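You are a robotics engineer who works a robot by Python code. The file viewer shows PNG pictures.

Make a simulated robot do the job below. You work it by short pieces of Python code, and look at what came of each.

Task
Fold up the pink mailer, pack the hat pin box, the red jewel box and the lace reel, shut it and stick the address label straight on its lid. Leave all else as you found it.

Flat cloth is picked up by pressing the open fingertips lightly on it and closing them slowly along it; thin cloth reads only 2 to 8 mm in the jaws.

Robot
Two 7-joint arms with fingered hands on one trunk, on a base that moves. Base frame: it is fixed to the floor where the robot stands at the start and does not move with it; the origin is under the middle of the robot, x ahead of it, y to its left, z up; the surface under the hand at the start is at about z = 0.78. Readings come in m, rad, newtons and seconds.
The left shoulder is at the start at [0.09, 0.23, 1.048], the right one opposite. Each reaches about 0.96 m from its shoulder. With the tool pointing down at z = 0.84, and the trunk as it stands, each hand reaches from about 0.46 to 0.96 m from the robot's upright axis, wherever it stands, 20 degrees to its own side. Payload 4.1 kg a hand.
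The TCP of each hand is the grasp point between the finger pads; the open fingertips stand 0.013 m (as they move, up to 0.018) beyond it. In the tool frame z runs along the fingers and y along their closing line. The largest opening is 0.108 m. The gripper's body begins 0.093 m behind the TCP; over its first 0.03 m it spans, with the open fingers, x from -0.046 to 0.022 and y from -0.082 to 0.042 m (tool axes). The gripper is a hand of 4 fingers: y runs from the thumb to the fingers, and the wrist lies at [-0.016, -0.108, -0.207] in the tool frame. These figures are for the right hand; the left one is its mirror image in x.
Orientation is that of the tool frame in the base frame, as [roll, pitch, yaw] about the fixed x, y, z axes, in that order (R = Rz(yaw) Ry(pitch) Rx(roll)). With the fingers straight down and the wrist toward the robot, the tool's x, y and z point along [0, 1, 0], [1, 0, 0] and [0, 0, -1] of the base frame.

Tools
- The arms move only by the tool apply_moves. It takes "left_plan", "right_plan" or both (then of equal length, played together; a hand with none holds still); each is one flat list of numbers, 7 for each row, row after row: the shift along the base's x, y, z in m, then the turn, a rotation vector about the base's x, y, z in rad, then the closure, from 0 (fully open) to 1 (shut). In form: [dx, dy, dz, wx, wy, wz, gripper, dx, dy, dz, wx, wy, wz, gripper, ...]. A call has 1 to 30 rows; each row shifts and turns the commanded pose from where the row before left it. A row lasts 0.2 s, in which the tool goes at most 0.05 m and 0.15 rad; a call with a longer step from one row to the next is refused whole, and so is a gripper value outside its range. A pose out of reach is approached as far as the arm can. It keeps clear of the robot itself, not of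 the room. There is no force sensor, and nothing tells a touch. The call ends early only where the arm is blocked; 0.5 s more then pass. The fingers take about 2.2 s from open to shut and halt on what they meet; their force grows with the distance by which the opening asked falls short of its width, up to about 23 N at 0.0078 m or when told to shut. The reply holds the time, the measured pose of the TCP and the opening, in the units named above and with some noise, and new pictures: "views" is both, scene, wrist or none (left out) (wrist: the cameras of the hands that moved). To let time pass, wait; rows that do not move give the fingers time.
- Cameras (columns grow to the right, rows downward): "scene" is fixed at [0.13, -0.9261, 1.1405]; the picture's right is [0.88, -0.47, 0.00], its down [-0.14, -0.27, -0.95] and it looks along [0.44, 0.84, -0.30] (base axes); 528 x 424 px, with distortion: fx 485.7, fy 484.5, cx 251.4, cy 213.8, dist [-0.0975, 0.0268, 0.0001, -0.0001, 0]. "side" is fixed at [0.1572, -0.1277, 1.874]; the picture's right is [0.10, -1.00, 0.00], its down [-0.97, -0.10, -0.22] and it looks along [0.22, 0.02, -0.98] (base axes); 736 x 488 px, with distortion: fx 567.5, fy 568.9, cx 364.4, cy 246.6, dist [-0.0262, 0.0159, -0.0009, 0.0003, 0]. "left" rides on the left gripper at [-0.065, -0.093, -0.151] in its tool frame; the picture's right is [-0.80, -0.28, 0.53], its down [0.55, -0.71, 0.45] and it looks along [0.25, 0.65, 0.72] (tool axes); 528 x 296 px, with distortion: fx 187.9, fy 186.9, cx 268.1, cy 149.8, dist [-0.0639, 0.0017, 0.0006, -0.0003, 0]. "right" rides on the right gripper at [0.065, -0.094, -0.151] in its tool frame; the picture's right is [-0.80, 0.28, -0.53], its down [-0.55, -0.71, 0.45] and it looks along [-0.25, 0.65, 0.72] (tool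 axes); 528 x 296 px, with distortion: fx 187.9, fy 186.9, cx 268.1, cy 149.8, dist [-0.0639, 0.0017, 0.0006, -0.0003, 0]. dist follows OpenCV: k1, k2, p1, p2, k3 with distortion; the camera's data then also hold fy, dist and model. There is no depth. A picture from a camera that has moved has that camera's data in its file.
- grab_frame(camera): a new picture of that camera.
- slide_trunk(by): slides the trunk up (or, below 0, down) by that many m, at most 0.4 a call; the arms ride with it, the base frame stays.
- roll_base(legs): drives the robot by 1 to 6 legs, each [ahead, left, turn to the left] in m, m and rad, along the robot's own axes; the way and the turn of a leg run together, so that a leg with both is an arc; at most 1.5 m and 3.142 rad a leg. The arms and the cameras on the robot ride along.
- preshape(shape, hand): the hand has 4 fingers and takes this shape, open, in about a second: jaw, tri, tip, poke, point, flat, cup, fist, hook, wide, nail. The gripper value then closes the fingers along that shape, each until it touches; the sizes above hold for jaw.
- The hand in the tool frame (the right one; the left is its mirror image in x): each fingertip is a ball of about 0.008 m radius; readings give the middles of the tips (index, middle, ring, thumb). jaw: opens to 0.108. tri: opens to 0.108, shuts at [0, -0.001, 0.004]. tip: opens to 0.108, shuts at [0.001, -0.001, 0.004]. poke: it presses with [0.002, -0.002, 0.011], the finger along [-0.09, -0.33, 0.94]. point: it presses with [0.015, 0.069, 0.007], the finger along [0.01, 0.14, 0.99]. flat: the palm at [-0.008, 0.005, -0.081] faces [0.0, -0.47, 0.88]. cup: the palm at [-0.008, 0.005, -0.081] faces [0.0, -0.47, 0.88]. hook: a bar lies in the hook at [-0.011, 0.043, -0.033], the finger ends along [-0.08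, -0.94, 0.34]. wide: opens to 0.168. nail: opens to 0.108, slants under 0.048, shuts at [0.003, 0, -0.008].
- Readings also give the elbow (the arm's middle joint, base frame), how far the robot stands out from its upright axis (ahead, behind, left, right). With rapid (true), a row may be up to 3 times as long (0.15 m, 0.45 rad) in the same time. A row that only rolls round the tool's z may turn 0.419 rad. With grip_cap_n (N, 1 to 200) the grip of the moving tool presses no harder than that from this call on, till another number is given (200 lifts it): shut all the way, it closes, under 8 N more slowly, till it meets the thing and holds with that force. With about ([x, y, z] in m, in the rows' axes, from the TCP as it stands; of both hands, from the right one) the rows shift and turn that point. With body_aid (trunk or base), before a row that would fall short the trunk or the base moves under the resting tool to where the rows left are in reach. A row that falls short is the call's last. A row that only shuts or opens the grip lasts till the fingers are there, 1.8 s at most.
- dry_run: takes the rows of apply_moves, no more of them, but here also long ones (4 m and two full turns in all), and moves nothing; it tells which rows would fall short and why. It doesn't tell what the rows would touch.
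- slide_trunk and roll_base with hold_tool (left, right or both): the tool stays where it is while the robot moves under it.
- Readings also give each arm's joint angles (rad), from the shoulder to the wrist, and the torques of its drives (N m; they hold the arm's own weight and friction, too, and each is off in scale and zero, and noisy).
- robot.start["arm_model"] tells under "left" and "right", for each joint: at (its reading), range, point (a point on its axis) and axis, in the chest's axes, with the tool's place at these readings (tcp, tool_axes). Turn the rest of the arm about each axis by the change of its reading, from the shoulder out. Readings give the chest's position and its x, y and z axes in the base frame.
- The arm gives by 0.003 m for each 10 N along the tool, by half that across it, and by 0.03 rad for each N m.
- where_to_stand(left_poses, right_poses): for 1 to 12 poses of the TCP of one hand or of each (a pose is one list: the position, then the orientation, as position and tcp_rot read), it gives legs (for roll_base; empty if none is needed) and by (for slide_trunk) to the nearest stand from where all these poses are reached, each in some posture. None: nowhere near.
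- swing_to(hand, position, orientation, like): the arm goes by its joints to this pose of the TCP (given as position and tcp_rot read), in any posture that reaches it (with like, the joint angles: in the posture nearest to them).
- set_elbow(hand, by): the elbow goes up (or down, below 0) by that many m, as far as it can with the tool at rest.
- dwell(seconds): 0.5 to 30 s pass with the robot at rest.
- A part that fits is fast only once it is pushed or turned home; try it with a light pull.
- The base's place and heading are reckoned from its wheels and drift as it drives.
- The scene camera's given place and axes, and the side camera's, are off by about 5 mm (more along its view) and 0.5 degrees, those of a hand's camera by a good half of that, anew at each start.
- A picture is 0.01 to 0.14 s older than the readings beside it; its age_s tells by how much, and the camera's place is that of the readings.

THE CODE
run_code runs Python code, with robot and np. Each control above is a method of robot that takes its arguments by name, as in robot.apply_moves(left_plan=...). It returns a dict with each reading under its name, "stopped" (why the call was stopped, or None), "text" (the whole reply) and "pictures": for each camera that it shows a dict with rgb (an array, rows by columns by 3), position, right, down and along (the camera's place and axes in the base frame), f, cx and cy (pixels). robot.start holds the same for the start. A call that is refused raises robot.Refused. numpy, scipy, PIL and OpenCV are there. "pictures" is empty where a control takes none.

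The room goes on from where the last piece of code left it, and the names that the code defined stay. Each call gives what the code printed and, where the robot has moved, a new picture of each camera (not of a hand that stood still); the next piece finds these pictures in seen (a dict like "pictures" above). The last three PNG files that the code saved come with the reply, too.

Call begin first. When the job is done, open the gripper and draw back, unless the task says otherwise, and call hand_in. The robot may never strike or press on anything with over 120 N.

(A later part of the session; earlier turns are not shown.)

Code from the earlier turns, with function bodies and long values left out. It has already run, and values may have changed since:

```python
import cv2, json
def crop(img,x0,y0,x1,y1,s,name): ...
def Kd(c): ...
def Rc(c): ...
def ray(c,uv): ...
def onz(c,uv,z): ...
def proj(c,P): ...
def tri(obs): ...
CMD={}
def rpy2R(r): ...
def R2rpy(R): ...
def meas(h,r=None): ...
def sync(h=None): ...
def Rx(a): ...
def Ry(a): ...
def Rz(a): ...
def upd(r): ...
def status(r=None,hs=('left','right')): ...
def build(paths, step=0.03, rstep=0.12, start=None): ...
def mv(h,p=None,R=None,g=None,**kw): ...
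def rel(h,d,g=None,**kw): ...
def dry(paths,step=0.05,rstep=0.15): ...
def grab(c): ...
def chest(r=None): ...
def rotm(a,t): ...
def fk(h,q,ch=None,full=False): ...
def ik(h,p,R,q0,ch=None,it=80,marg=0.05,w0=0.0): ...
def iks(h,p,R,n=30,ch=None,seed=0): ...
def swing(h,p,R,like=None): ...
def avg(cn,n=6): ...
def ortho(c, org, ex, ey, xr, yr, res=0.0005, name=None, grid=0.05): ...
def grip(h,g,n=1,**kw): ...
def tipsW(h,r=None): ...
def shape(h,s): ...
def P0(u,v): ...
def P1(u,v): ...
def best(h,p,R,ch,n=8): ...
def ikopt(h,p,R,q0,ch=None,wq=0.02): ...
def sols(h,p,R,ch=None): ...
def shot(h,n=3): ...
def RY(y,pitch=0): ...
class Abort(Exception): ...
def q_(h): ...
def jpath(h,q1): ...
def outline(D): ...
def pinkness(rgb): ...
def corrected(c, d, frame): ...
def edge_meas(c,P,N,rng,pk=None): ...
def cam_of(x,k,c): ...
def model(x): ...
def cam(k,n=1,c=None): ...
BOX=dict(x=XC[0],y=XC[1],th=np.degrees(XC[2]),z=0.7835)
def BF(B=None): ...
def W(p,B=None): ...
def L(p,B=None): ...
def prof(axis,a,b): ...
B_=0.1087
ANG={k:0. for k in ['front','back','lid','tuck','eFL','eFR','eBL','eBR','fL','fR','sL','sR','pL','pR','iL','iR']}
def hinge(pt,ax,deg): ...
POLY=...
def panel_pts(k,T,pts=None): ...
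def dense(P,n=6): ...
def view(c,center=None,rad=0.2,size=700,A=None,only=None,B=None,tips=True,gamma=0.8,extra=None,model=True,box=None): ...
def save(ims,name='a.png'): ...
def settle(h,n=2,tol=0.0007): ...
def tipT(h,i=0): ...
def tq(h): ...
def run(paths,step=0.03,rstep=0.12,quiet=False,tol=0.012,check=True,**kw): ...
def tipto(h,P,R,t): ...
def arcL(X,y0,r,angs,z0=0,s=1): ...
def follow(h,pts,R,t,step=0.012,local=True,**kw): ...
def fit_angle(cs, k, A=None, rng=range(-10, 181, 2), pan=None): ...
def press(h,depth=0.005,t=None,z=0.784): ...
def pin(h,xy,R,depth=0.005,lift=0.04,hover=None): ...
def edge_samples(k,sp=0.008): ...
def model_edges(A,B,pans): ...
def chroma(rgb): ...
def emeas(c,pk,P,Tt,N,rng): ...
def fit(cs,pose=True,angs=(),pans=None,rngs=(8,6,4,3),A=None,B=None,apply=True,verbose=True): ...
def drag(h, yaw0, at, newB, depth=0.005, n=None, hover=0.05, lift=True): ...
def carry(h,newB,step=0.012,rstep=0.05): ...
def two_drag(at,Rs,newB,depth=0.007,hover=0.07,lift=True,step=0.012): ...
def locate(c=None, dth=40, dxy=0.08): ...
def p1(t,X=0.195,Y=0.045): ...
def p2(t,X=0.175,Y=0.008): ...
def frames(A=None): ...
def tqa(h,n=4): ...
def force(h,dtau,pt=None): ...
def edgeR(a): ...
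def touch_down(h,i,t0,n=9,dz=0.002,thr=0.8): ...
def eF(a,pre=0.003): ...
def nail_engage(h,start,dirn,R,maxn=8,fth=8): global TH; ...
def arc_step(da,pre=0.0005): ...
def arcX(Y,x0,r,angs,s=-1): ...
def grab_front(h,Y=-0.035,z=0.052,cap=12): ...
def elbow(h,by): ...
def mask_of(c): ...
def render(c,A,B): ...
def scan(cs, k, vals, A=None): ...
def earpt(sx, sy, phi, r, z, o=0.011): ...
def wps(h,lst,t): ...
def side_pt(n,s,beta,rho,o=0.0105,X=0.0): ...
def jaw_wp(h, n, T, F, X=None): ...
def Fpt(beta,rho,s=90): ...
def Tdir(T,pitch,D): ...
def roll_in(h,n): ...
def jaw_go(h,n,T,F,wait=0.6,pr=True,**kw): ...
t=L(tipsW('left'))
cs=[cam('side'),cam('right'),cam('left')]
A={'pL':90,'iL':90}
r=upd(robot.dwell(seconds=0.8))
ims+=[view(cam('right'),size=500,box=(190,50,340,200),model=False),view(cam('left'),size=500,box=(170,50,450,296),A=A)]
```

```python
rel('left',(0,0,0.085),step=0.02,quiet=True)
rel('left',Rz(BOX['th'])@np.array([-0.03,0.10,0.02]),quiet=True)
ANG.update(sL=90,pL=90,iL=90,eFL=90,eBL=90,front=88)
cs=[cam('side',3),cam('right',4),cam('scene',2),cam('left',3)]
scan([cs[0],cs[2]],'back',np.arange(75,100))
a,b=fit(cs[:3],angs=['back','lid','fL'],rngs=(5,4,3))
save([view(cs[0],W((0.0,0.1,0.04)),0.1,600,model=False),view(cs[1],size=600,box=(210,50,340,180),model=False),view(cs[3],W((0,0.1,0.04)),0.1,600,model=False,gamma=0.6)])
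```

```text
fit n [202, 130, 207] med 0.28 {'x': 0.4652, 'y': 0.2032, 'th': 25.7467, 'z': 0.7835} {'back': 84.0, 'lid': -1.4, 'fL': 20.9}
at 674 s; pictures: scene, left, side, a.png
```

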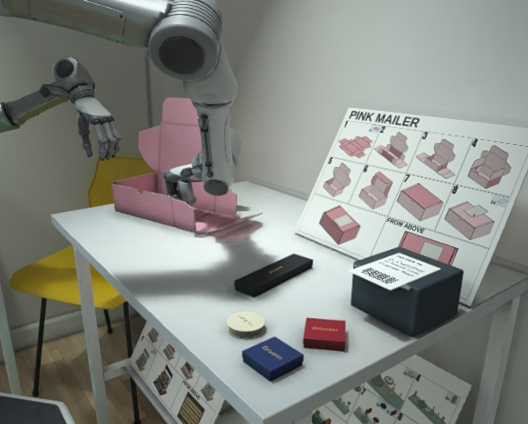

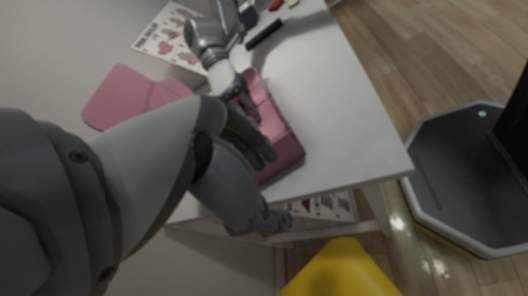

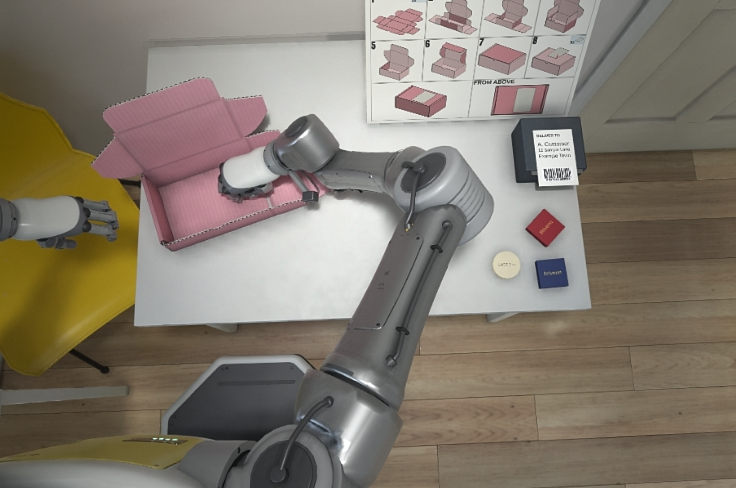

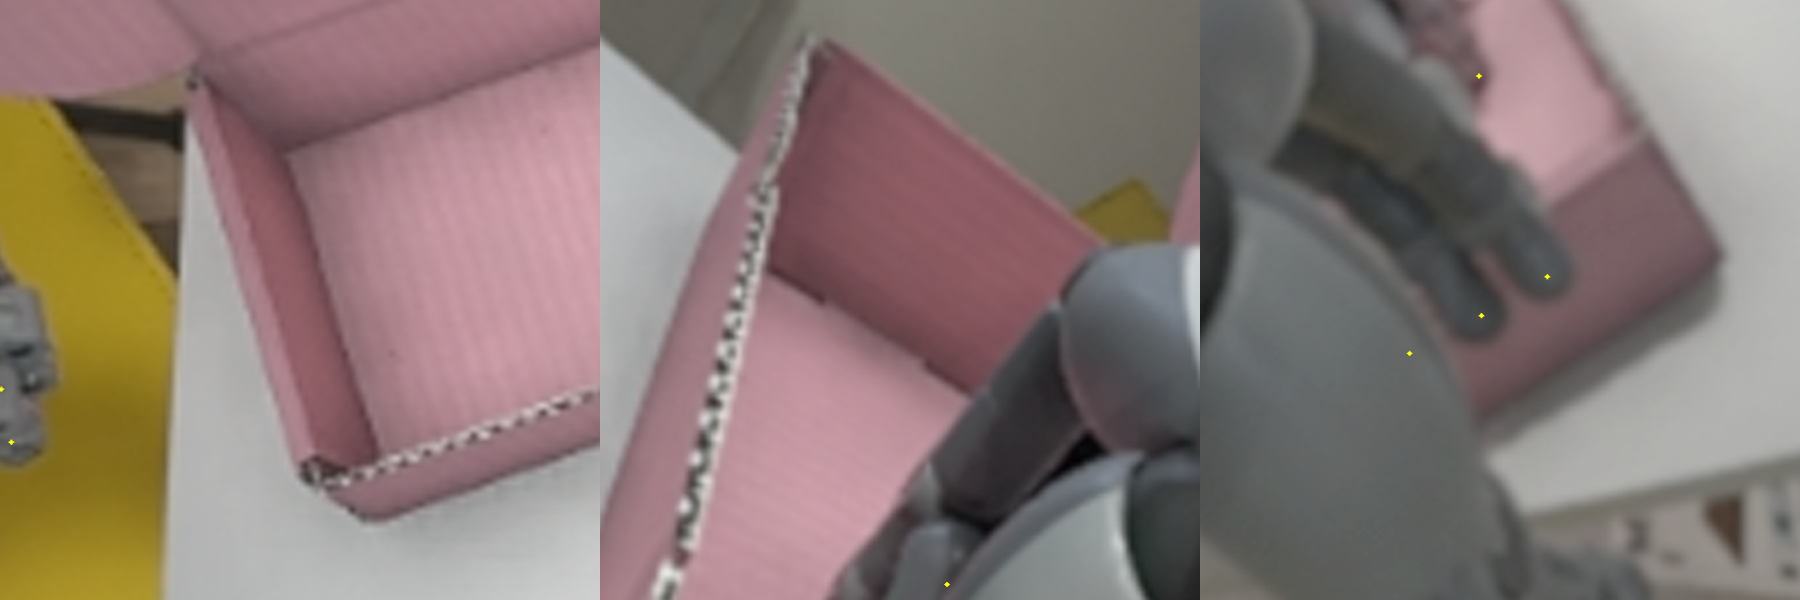

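```python
import inspect
status()
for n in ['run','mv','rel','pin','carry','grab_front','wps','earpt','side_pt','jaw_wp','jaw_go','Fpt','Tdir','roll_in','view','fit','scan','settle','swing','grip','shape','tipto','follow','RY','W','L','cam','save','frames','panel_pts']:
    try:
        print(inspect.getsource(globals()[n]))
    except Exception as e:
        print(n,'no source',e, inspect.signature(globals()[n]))
```

```text
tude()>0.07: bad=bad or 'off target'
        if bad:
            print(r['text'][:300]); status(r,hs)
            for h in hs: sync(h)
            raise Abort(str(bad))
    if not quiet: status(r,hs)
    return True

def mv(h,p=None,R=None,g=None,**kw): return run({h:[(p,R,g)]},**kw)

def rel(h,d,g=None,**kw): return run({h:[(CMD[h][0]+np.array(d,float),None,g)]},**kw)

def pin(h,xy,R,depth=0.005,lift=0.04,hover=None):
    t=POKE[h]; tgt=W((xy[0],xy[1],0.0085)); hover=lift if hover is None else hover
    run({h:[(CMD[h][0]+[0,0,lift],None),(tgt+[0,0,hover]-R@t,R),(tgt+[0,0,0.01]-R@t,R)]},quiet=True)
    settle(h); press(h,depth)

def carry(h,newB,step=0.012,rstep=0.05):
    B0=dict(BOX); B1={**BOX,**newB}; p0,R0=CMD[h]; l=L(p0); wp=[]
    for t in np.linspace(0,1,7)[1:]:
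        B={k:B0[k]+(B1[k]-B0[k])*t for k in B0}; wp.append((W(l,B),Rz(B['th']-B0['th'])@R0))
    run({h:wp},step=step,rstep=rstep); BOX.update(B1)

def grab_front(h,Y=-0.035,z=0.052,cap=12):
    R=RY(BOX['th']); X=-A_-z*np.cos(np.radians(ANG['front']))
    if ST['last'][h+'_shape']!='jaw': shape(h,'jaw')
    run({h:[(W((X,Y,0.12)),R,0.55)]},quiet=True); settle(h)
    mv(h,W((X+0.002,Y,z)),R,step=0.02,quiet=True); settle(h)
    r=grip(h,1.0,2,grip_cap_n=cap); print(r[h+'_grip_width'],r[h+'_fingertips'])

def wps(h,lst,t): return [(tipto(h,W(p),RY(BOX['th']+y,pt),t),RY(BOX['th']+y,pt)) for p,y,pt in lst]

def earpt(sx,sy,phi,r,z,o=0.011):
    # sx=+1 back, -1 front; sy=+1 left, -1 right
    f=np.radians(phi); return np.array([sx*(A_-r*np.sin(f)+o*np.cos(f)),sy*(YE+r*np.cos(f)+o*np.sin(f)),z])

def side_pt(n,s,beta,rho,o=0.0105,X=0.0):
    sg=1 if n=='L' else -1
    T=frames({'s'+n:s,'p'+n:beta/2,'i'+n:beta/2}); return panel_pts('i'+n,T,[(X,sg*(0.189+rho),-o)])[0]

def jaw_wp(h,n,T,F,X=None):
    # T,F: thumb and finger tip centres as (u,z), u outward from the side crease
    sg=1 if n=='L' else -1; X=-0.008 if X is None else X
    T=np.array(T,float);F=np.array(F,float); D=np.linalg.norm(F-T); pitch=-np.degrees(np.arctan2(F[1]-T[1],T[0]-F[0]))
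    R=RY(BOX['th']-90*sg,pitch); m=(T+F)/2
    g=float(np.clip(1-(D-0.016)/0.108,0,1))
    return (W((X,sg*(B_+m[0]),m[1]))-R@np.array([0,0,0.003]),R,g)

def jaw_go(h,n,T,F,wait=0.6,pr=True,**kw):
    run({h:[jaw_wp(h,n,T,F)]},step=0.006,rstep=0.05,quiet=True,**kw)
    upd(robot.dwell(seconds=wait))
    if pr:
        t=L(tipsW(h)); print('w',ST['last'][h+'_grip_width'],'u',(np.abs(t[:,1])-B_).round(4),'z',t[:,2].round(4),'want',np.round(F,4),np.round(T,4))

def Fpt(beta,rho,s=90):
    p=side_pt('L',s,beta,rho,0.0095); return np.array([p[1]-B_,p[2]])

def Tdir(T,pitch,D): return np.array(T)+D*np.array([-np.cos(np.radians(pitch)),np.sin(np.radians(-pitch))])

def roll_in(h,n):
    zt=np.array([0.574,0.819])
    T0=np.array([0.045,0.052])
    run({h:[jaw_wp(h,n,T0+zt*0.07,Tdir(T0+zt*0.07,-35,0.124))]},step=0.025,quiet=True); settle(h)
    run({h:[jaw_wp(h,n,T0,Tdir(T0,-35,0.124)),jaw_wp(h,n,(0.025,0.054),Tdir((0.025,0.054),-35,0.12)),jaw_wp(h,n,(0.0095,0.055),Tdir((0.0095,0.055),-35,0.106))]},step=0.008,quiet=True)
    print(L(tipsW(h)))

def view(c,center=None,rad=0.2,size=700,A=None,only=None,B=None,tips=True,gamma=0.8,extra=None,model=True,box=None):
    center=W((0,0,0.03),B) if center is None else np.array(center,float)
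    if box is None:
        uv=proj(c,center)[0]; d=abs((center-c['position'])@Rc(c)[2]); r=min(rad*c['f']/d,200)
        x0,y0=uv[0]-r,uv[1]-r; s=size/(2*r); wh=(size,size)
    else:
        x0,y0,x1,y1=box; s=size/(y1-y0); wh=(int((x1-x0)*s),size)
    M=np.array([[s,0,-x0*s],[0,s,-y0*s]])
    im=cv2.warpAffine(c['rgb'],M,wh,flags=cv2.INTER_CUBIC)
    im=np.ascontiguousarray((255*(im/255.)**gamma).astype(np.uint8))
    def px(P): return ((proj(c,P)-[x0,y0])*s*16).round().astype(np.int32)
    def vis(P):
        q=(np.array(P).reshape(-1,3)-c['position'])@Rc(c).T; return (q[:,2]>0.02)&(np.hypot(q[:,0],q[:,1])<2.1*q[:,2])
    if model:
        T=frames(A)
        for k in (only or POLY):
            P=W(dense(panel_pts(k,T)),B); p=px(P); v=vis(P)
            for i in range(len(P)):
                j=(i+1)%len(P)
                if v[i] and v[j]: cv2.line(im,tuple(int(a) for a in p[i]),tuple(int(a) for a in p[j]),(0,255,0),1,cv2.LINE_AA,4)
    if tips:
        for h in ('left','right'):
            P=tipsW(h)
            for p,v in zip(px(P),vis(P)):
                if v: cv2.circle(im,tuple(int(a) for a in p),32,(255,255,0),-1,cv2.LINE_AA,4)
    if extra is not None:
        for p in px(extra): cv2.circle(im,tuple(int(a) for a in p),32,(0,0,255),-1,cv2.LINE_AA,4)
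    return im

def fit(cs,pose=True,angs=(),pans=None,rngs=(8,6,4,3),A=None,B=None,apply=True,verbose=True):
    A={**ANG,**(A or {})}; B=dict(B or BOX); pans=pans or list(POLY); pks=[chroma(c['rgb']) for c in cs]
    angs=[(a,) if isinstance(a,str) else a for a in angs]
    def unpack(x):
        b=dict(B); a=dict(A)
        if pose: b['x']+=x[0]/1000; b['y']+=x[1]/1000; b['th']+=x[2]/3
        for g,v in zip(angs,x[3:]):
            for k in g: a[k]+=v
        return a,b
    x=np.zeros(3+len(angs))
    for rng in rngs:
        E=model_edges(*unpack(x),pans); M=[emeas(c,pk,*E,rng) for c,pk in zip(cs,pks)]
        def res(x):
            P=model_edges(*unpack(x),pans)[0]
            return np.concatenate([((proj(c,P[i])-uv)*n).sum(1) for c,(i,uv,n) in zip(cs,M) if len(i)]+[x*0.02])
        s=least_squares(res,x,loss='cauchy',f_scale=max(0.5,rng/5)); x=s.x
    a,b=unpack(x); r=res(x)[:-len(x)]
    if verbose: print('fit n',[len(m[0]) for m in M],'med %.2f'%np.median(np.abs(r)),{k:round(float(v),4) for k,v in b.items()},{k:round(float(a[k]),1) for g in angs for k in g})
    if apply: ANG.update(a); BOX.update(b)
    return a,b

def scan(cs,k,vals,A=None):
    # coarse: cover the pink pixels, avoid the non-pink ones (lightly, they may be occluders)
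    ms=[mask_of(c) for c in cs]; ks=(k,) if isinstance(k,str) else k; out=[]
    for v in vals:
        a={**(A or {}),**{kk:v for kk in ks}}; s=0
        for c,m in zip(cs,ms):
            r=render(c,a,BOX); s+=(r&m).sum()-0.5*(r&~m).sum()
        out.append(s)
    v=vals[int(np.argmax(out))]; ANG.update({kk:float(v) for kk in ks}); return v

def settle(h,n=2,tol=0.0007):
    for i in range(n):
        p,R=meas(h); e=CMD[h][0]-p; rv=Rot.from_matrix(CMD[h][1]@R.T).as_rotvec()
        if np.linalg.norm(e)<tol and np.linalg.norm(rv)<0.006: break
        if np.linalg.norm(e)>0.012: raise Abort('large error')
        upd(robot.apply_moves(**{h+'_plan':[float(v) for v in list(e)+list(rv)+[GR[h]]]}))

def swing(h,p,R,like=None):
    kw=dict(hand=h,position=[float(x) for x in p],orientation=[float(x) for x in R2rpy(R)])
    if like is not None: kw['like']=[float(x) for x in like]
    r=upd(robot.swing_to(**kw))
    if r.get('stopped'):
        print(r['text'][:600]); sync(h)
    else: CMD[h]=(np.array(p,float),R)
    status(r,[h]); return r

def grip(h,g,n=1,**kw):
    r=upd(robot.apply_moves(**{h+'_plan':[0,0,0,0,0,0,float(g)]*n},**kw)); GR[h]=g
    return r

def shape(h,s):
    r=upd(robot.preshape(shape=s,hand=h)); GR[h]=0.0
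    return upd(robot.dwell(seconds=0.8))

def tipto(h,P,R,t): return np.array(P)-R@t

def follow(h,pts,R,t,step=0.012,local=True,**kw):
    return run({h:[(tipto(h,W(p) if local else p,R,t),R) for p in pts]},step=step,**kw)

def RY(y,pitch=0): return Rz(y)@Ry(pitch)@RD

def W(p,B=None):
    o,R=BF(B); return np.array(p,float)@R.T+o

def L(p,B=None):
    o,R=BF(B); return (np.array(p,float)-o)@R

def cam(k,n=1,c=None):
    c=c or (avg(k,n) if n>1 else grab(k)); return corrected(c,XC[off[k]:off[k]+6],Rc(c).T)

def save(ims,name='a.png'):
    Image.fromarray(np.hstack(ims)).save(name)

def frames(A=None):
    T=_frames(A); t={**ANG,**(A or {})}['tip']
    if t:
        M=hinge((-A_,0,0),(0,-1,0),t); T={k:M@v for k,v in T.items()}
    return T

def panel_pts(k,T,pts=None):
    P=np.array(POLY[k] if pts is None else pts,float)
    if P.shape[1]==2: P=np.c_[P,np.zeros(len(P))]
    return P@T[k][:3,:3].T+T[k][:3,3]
at 674 s; pictures: none, as the robot has not moved
```

```python
status()
cs=[cam('side',2),cam('scene',2)]
save([cs[0]['rgb']],'a.png'); save([cv2.resize(cs[1]['rgb'],None,fx=2,fy=2,interpolation=cv2.INTER_CUBIC)],'b.png')
save([view(cs[0],rad=0.3),view(cs[1],rad=0.3)],'c.png')
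print({k:round(v,1) for k,v in ANG.items()},BOX)
print(POLY)
```

```text
left p [0.3408 0.3741 0.912 ] err [-1.4 -0.2 -1.5] rerr [-0.7  0.4 -0.1] w 0.0531 jaw q [ 0.24  0.68 -0.21  2.   -1.93  1.46  2.48]
right p [0.4767 0.1509 0.7925] err [ 1.6 -0.5  8.1] rerr [ 0.3  0.2 -0.1] w 0.0001 poke q [ 1.18  0.73 -2.    1.37  0.02  0.58  0.92]
{'front': 88, 'back': np.float64(84.0), 'lid': np.float64(-1.4), 'tuck': 0, 'eFL': 90, 'eFR': 0.0, 'eBL': 90, 'eBR': 0, 'fL': np.float64(20.9), 'fR': 0, 'sL': 90, 'sR': np.float64(-0.4), 'pL': 90, 'pR': np.float64(12.4), 'iL': 90, 'iR': np.float64(12.4), 'tip': 0} {'x': np.float64(0.46517443389205093), 'y': np.float64(0.203201948708352), 'th': np.float64(25.7467284066287), 'z': 0.7835}
{'base': [(-0.0693, -0.1087), (0.0693, -0.1087), (0.0693, 0.1087), (-0.0693, 0.1087)], 'front': [(-0.0693, -0.1053), (-0.0693, 0.1053), (-0.1424, 0.1053), (-0.1424, 0.011), (-0.132, 0), (-0.1424, -0.011), (-0.1424, -0.1053)], 'back': [(0.0693, -0.1053), (0.14229999999999998, -0.1053), (0.14229999999999998, 0.1053), (0.0693, 0.1053)], 'lid': [(0.14229999999999998, -0.097), (0.277, -0.097), (0.277, 0.097), (0.14229999999999998, 0.097)], 'tuck': [(0.277, -0.0925), (0.329, -0.0925), (0.34, -0.088), (0.344, -0.078), (0.344, 0.078), (0.34, 0.088), (0.329, 0.0925), (0.277, 0.0925)], 'eBL': [(0.073, 0.1053), (0.073, 0.17), (0.125, 0.17), (0.138, 0.145), (0.141, 0.1053)], 'eFL': [(-0.073, 0.1053), (-0.073, 0.17), (-0.125, 0.17), (-0.138, 0.145), (-0.141, 0.1053)], 'fL': [(0.145, 0.097), (0.148, 0.112), (0.16, 0.131), (0.18, 0.148), (0.202, 0.161), (0.247, 0.161), (0.272, 0.097)], 'sL': [(-0.0705, 0.1087), (-0.0705, 0.1815), (0.0705, 0.1815), (0.0705, 0.1087)], 'pL': [(-0.0665, 0.1815), (-0.0665, 0.189), (0.0665, 0.189), (0.0665, 0.1815)], 'iL': [(-0.0665, 0.189), (-0.064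, 0.26), (-0.049, 0.26), (-0.048, 0.263), (-0.025, 0.263), (-0.024, 0.26), (0.024, 0.26), (0.025, 0.263), (0.048, 0.263), (0.049, 0.26), (0.064, 0.26), (0.0665, 0.189)], 'eBR': [(0.073, -0.1053), (0.073, -0.17), (0.125, -0.17), (0.138, -0.145), (0.141, -0.1053)], 'eFR': [(-0.073, -0.1053), (-0.073, -0.17), (-0.125, -0.17), (-0.138, -0.145), (-0.141, -0.1053)], 'fR': [(0.145, -0.097), (0.148, -0.112), (0.16, -0.131), (0.18, -0.148), (0.202, -0.161), (0.247, -0.161), (0.272, -0.097)], 'sR': [(-0.0705, -0.1087), (-0.0705, -0.1815), (0.0705, -0.1815), (0.0705, -0.1087)], 'pR': [(-0.0665, -0.1815), (-0.0665, -0.189), (0.0665, -0.189), (0.0665, -0.1815)], 'iR': [(-0.0665, -0.189), (-0.064, -0.26), (-0.049, -0.26), (-0.048, -0.263), (-0.025, -0.263), (-0.024, -0.26), (0.024, -0.26), (0.025, -0.263), (0.048, -0.263), (0.049, -0.26), (0.064, -0.26), (0.0665, -0.189)]}
at 674 s; pictures: a.png, b.png, c.png
```

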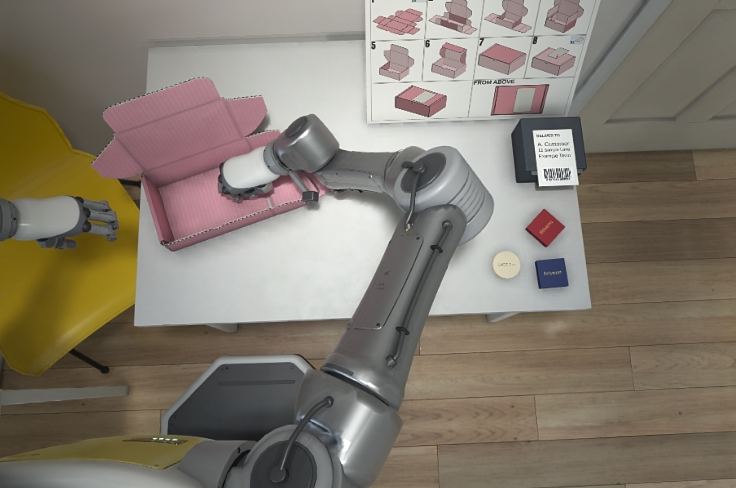

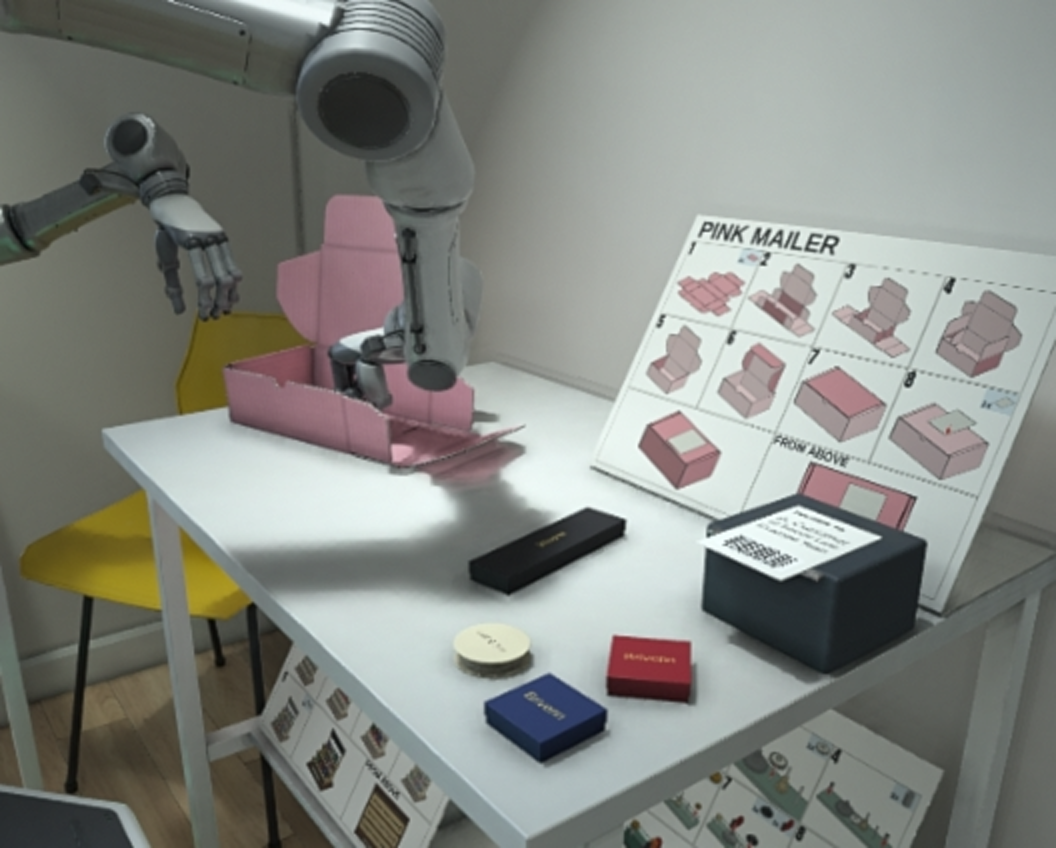

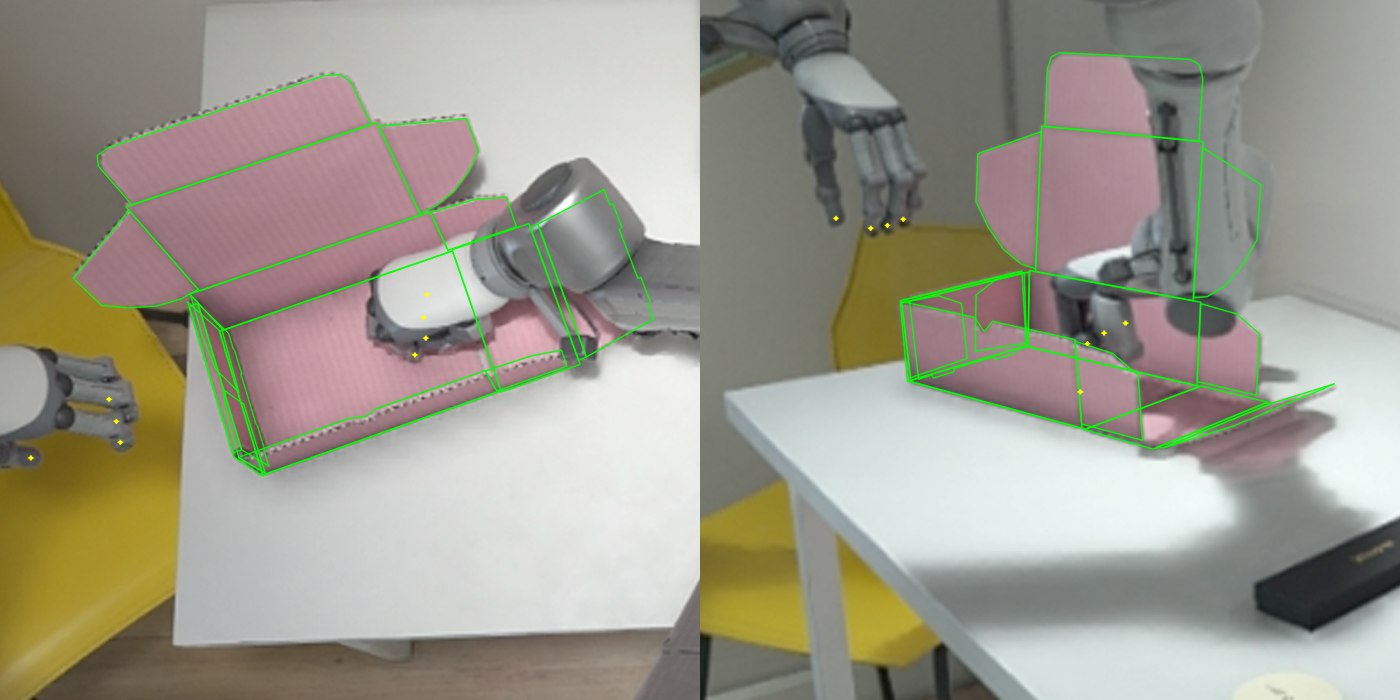

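```python
rel('right',(0,0,0.03),tol=0.02)
R=CMD['right'][1]
run({'right':[(CMD['right'][0]+[0,0,0.09],None),(W((-0.12,-0.22,0.17)),RY(80,-10))]})
h='left'
for B in [dict(BOX),dict(x=0.45,y=0.19,th=0,z=BOX['z'])]:
    R=RY(B['th']-90,0); p=W((-0.008,B_-0.004,0.045),B)
    print(p); 
    try: print(sols(h,p,R))
    except Exception as e: print(e)
```

```text
right p [0.4778 0.151  0.8148] err [ 2.7 -0.4  0.4] rerr [ 0.  -0.1 -0. ] w 0.0001 poke q [ 1.23  0.77 -2.01  1.44  0.01  0.56  0.95]
right p [ 0.4529 -0.0486  0.9574] err [ 0.2 -1.5  3.9] rerr [0.2 0.  0.1] w 0.0001 poke q [ 1.43  1.45 -2.13  2.   -0.06  0.31  1.16]
[0.4125 0.294  0.8285]
[(0.61, array([ 0.34,  0.44, -0.35,  1.71, -2.16,  1.36,  2.4 ]), array([0.1 , 0.55, 0.95])), (0.52, array([ 1.25,  0.92, -1.97,  2.  ,  0.47, -0.3 ,  0.8 ]), array([0.25, 0.65, 1.23])), (0.48, array([ 0.3 ,  0.43, -0.55,  2.03,  0.83, -1.4 , -0.39]), array([0.08, 0.54, 0.94])), (0.48, array([ 0.3 ,  0.43, -0.55,  2.03,  0.83, -1.4 , -0.39]), array([0.08, 0.54, 0.94])), (0.47, array([ 0.38,  0.57, -0.69,  2.04,  0.89, -1.26, -0.27]), array([0.1 , 0.59, 0.97])), (0.46, array([ 0.46,  0.68, -0.83,  2.05,  0.92, -1.12, -0.18]), array([0.12, 0.62, 1.  ])), (0.35, array([ 1.62,  0.71, -2.22,  1.74, -2.34,  0.01, -2.32]), array([0.32, 0.55, 1.33]))]
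[0.442  0.2947 0.8285]
[(0.91, array([ 0.74,  0.69, -0.94,  1.41, -1.54,  1.1 ,  1.99]), array([0.2 , 0.61, 1.06])), (0.81, array([ 1.19,  0.82, -1.76,  1.47, -0.86,  0.58,  1.76]), array([0.27, 0.62, 1.2 ])), (0.69, array([ 0.59,  0.59, -0.74,  1.82,  1.29, -1.31, -0.76]), array([0.17, 0.59, 1.01])), (0.69, array([ 0.59,  0.59, -0.74,  1.82,  1.29, -1.31, -0.76]), array([0.17, 0.59, 1.01])), (0.68, array([ 0.7 ,  0.71, -0.94,  1.83,  1.39, -1.12, -0.72]), array([0.19, 0.62, 1.06])), (0.67, array([ 0.97,  0.83, -1.33,  1.84,  1.56, -0.8 , -0.68]), array([0.23, 0.64, 1.15])), (0.12, array([ 1.75,  0.47, -2.44,  1.51, -2.61, -0.45, -2.2 ]), array([0.35, 0.46, 1.35]))]
at 678 s; pictures: scene, right, side
```

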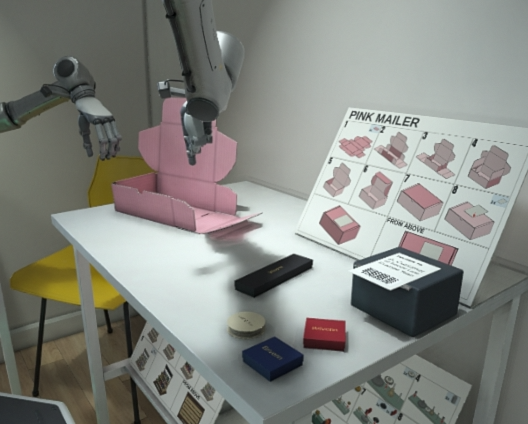

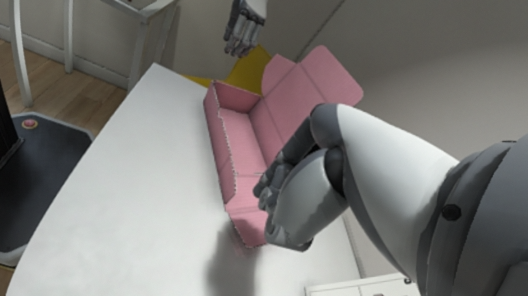

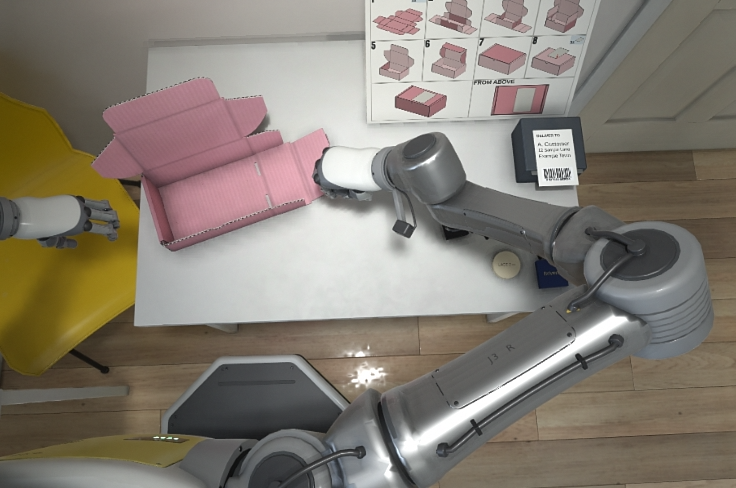

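```python
h='left'
run({h:[jaw_wp(h,'L',(0.026,0.115),(-0.034,0.115),X=-0.012)]},step=0.02); settle(h)
run({h:[jaw_wp(h,'L',(0.026,0.04),(-0.034,0.04),X=-0.012)]},step=0.015); settle(h)
r=grip(h,1.0,2,grip_cap_n=14); print(r[h+'_grip_width']); print(L(tipsW(h)))
cs=[cam('side'),cam('scene')]
fit(cs,pans=['base','front','sR','iR','eFR','eBR','back'])
save([view(cs[0],rad=0.3),view(cs[1],rad=0.3)],'c.png')
```

```text
left p [0.4082 0.2883 0.8986] err [-0.7 -4.  -2.9] rerr [-0.5  0.5 -0.4] w 0.0449 jaw q [ 0.43  0.51 -0.36  1.83 -2.08  1.45  2.56]
left p [0.4074 0.2953 0.8276] err [-1.5  3.   1.1] rerr [ 0.3  0.3 -0.3] w 0.0449 jaw q [ 0.35  0.49 -0.4   1.72 -2.13  1.32  2.43]
0.0054
[[-0.0197  0.0975  0.0385]
 [-0.0023  0.0986  0.0381]
 [ 0.0164  0.0977  0.043 ]
 [-0.0113  0.1193  0.0399]]
fit n [105, 97] med 0.12 {'x': 0.4637, 'y': 0.2089, 'th': 25.8811, 'z': 0.7835} {}
at 686 s; pictures: scene, left, side, c.png
```

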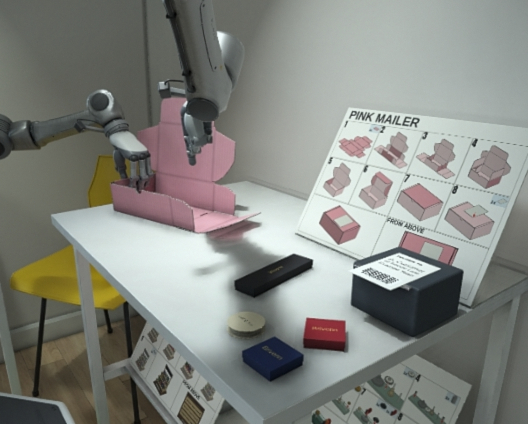

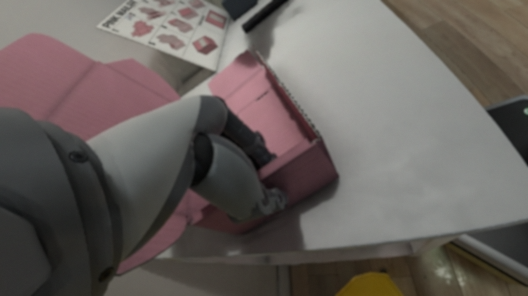

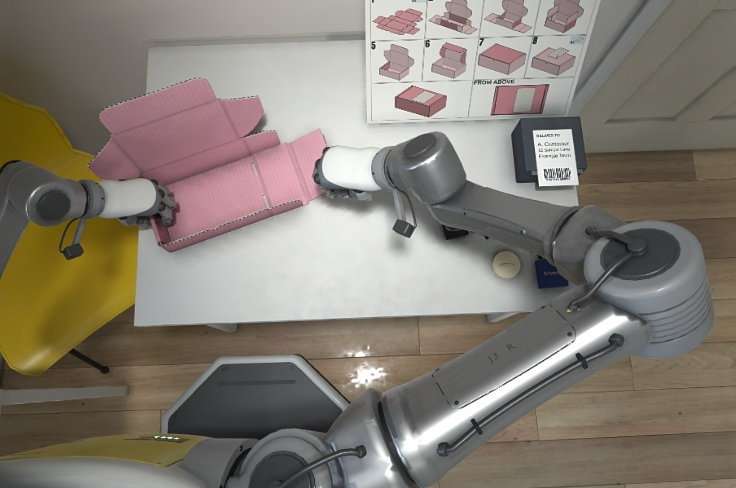

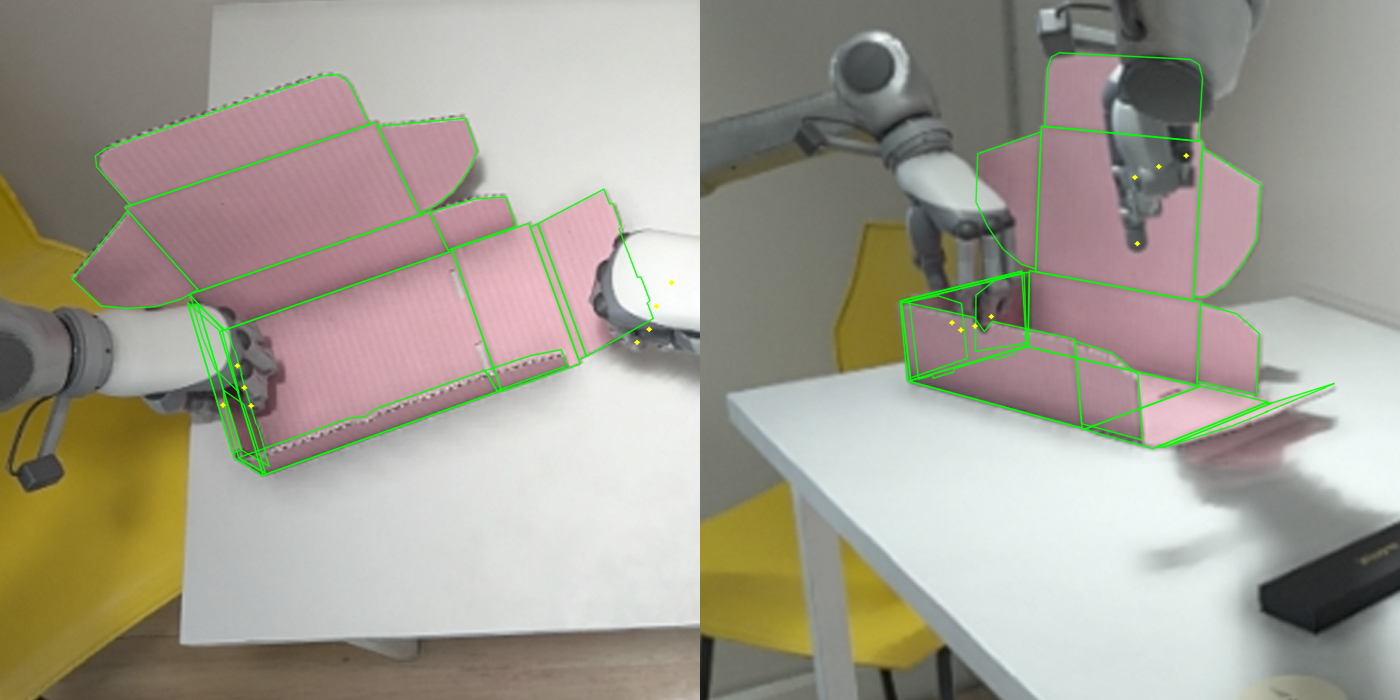

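```python
rel('right',(-0.03,-0.04,0),quiet=True)
rel('left',(0,0,0.001),quiet=True)
carry('left',dict(x=0.452,y=0.19,th=-3))
cs=[cam('side'),cam('scene')]
save([view(cs[0],rad=0.3),view(cs[1],rad=0.3)],'c.png')
```

```text
left p [0.4439 0.2905 0.827 ] err [-0.4  1.  -0.5] rerr [-0.3  0.1 -0.1] w 0.0025 jaw q [ 0.55  0.46 -0.49  1.39 -1.87  1.46  1.88]
at 691 s; pictures: scene, right, left, side, c.png
```

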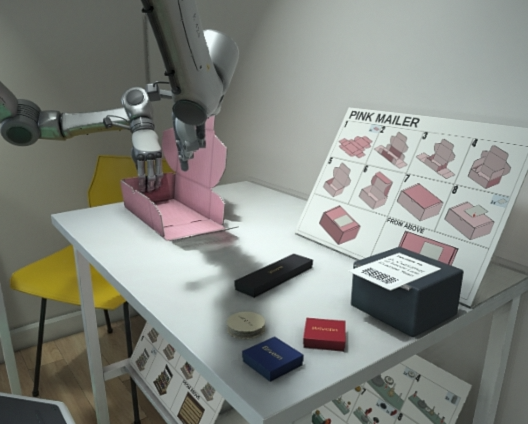

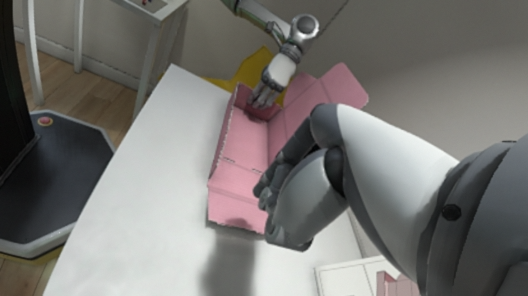

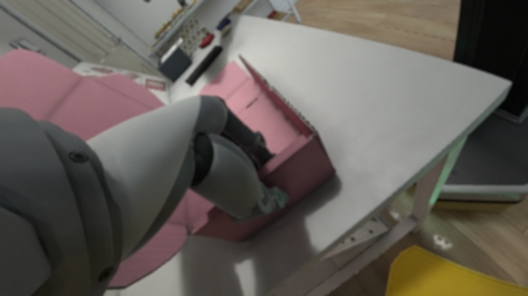

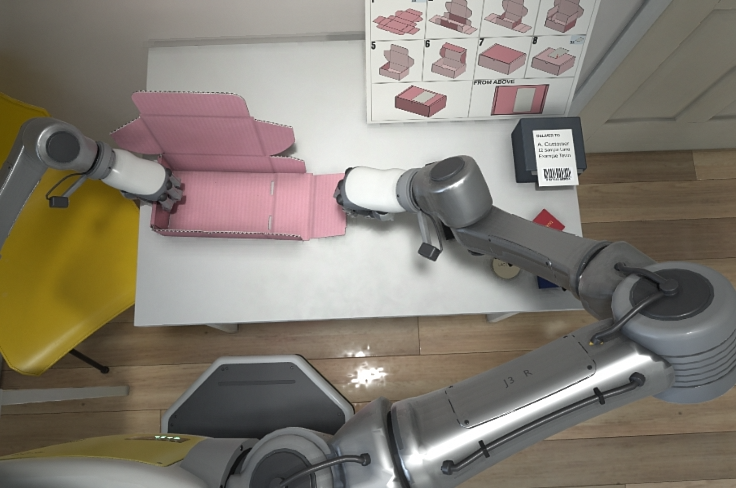

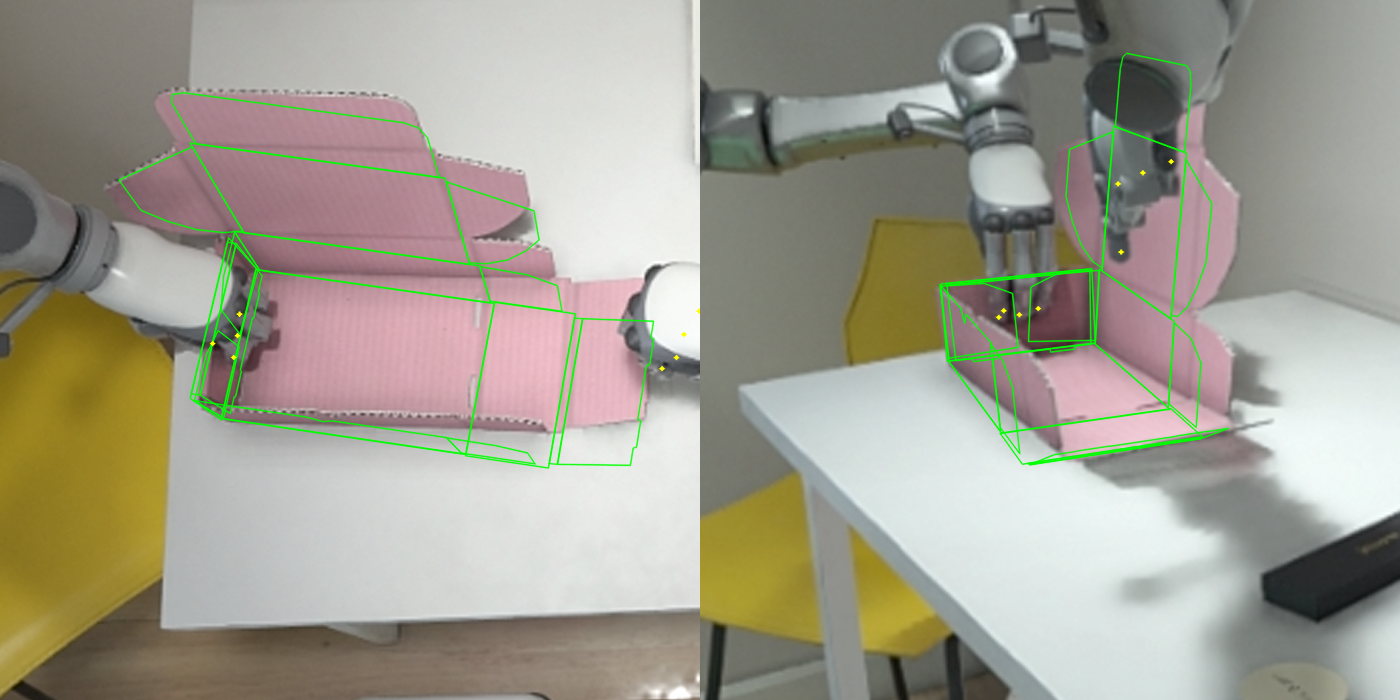

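```python
h='left'
run({h:[(CMD[h][0]-[0,0,0.001],Rz(5)@CMD[h][1])]},step=0.01,rstep=0.04,quiet=True)
grip(h,0.6,1,grip_cap_n=200)
rel(h,(0,0,0.09),step=0.02)
BOX.update(x=0.464,y=0.192,th=4.3)
cs=[cam('side',2),cam('scene',2)]
fit(cs,pans=['base','front','sR','iR','eFR','eBR','back'],rngs=(10,8,6,4,3))
fit(cs,angs=['back','lid',('pR','iR'),'fL'])
save([view(cs[0],rad=0.25),view(cs[1],rad=0.25)],'c.png')
```

```text
left p [0.4457 0.2902 0.9158] err [ 1.4  0.7 -0.7] rerr [-0.3 -0.2 -0.2] w 0.0435 jaw q [ 0.61  0.5  -0.43  1.56 -1.85  1.54  2.12]
fit n [106, 115] med 0.13 {'x': 0.4644, 'y': 0.1971, 'th': 5.5291, 'z': 0.7835} {}
fit n [178, 234] med 0.28 {'x': 0.4643, 'y': 0.1979, 'th': 5.2638, 'z': 0.7835} {'back': 82.5, 'lid': 1.1, 'pR': 14.5, 'iR': 14.5, 'fL': 24.2}
at 695 s; pictures: scene, left, side, c.png
```

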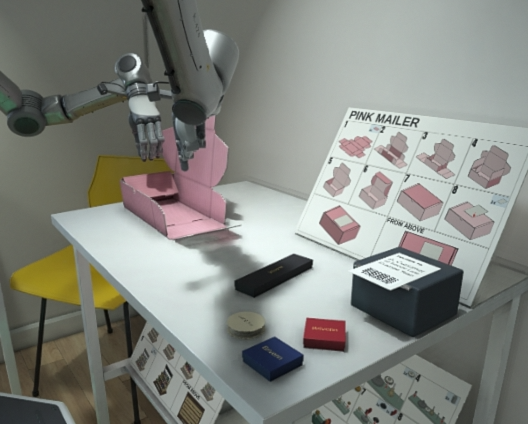

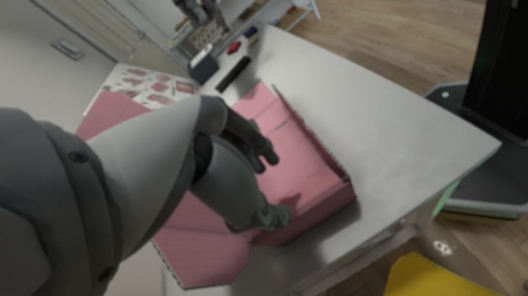

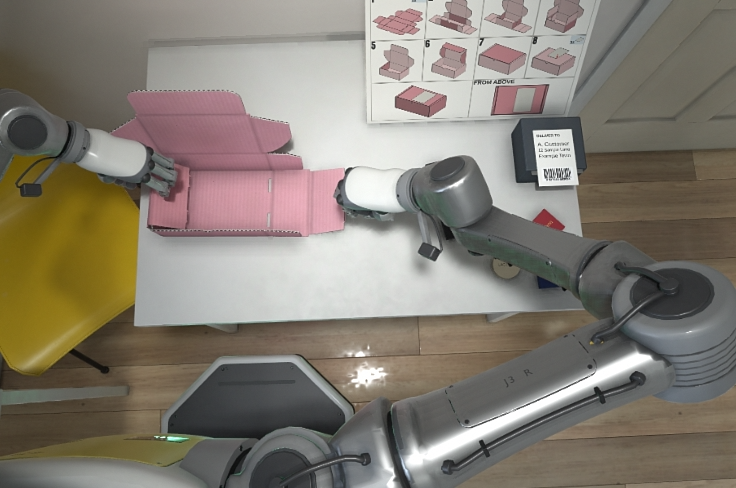

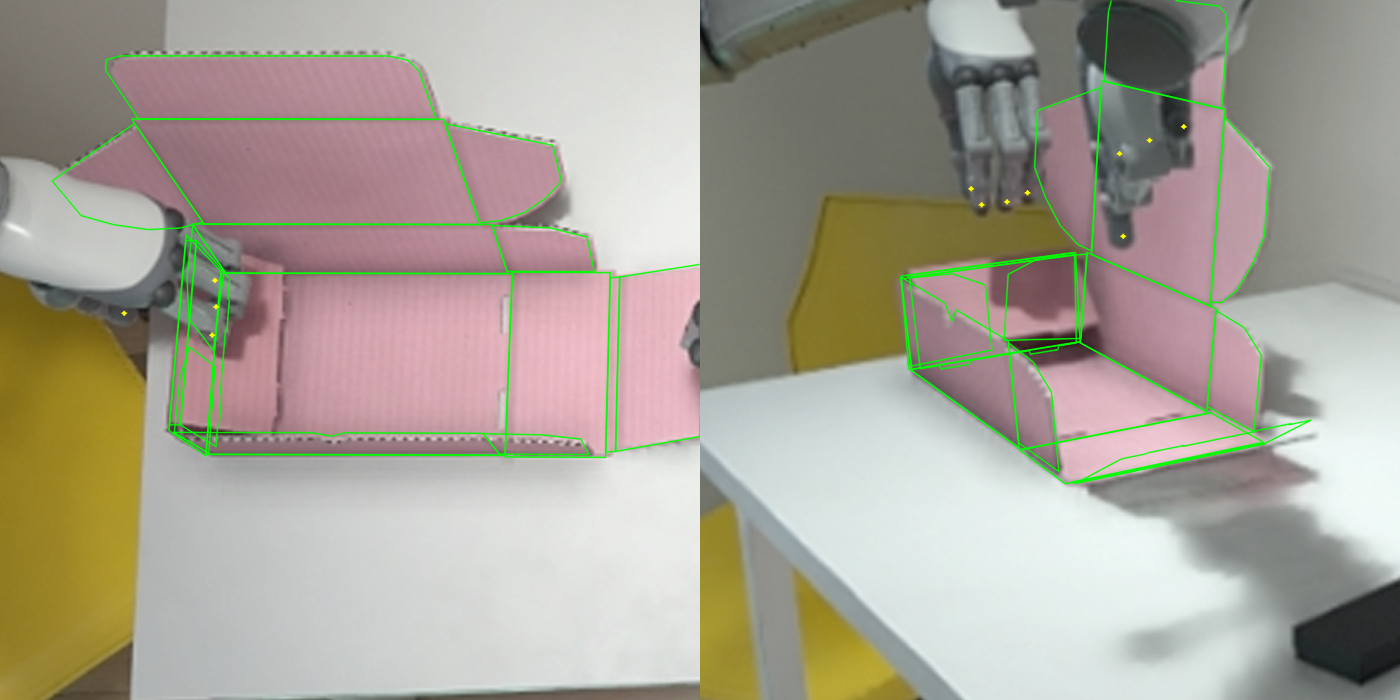

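```python
rel('left',(-0.02,0.09,0.0),quiet=True)
cs=[cam('side',3),cam('scene',3)]
ANG.update(pR=9,iR=9)
print(scan(cs,('pR','iR'),np.arange(0,20,1.0)))
ANG.update(pL=70,iL=70)
fit(cs,angs=['back','lid',('pR','iR'),'fL','sL',('pL','iL')])
save([view(cs[0],rad=0.18,model=False),view(cs[1],rad=0.18,model=False)],'b.png')
save([view(cs[0],rad=0.25),view(cs[1],rad=0.25)],'c.png')
```

```text
11.0
fit n [219, 220] med 0.19 {'x': 0.4645, 'y': 0.1953, 'th': 5.5344, 'z': 0.7835} {'back': 84.5, 'lid': -1.6, 'pR': 12.9, 'iR': 12.9, 'fL': 20.8, 'sL': 86.3, 'pL': 39.2, 'iL': 39.2}
at 696 s; pictures: scene, left, side, b.png, c.png
```

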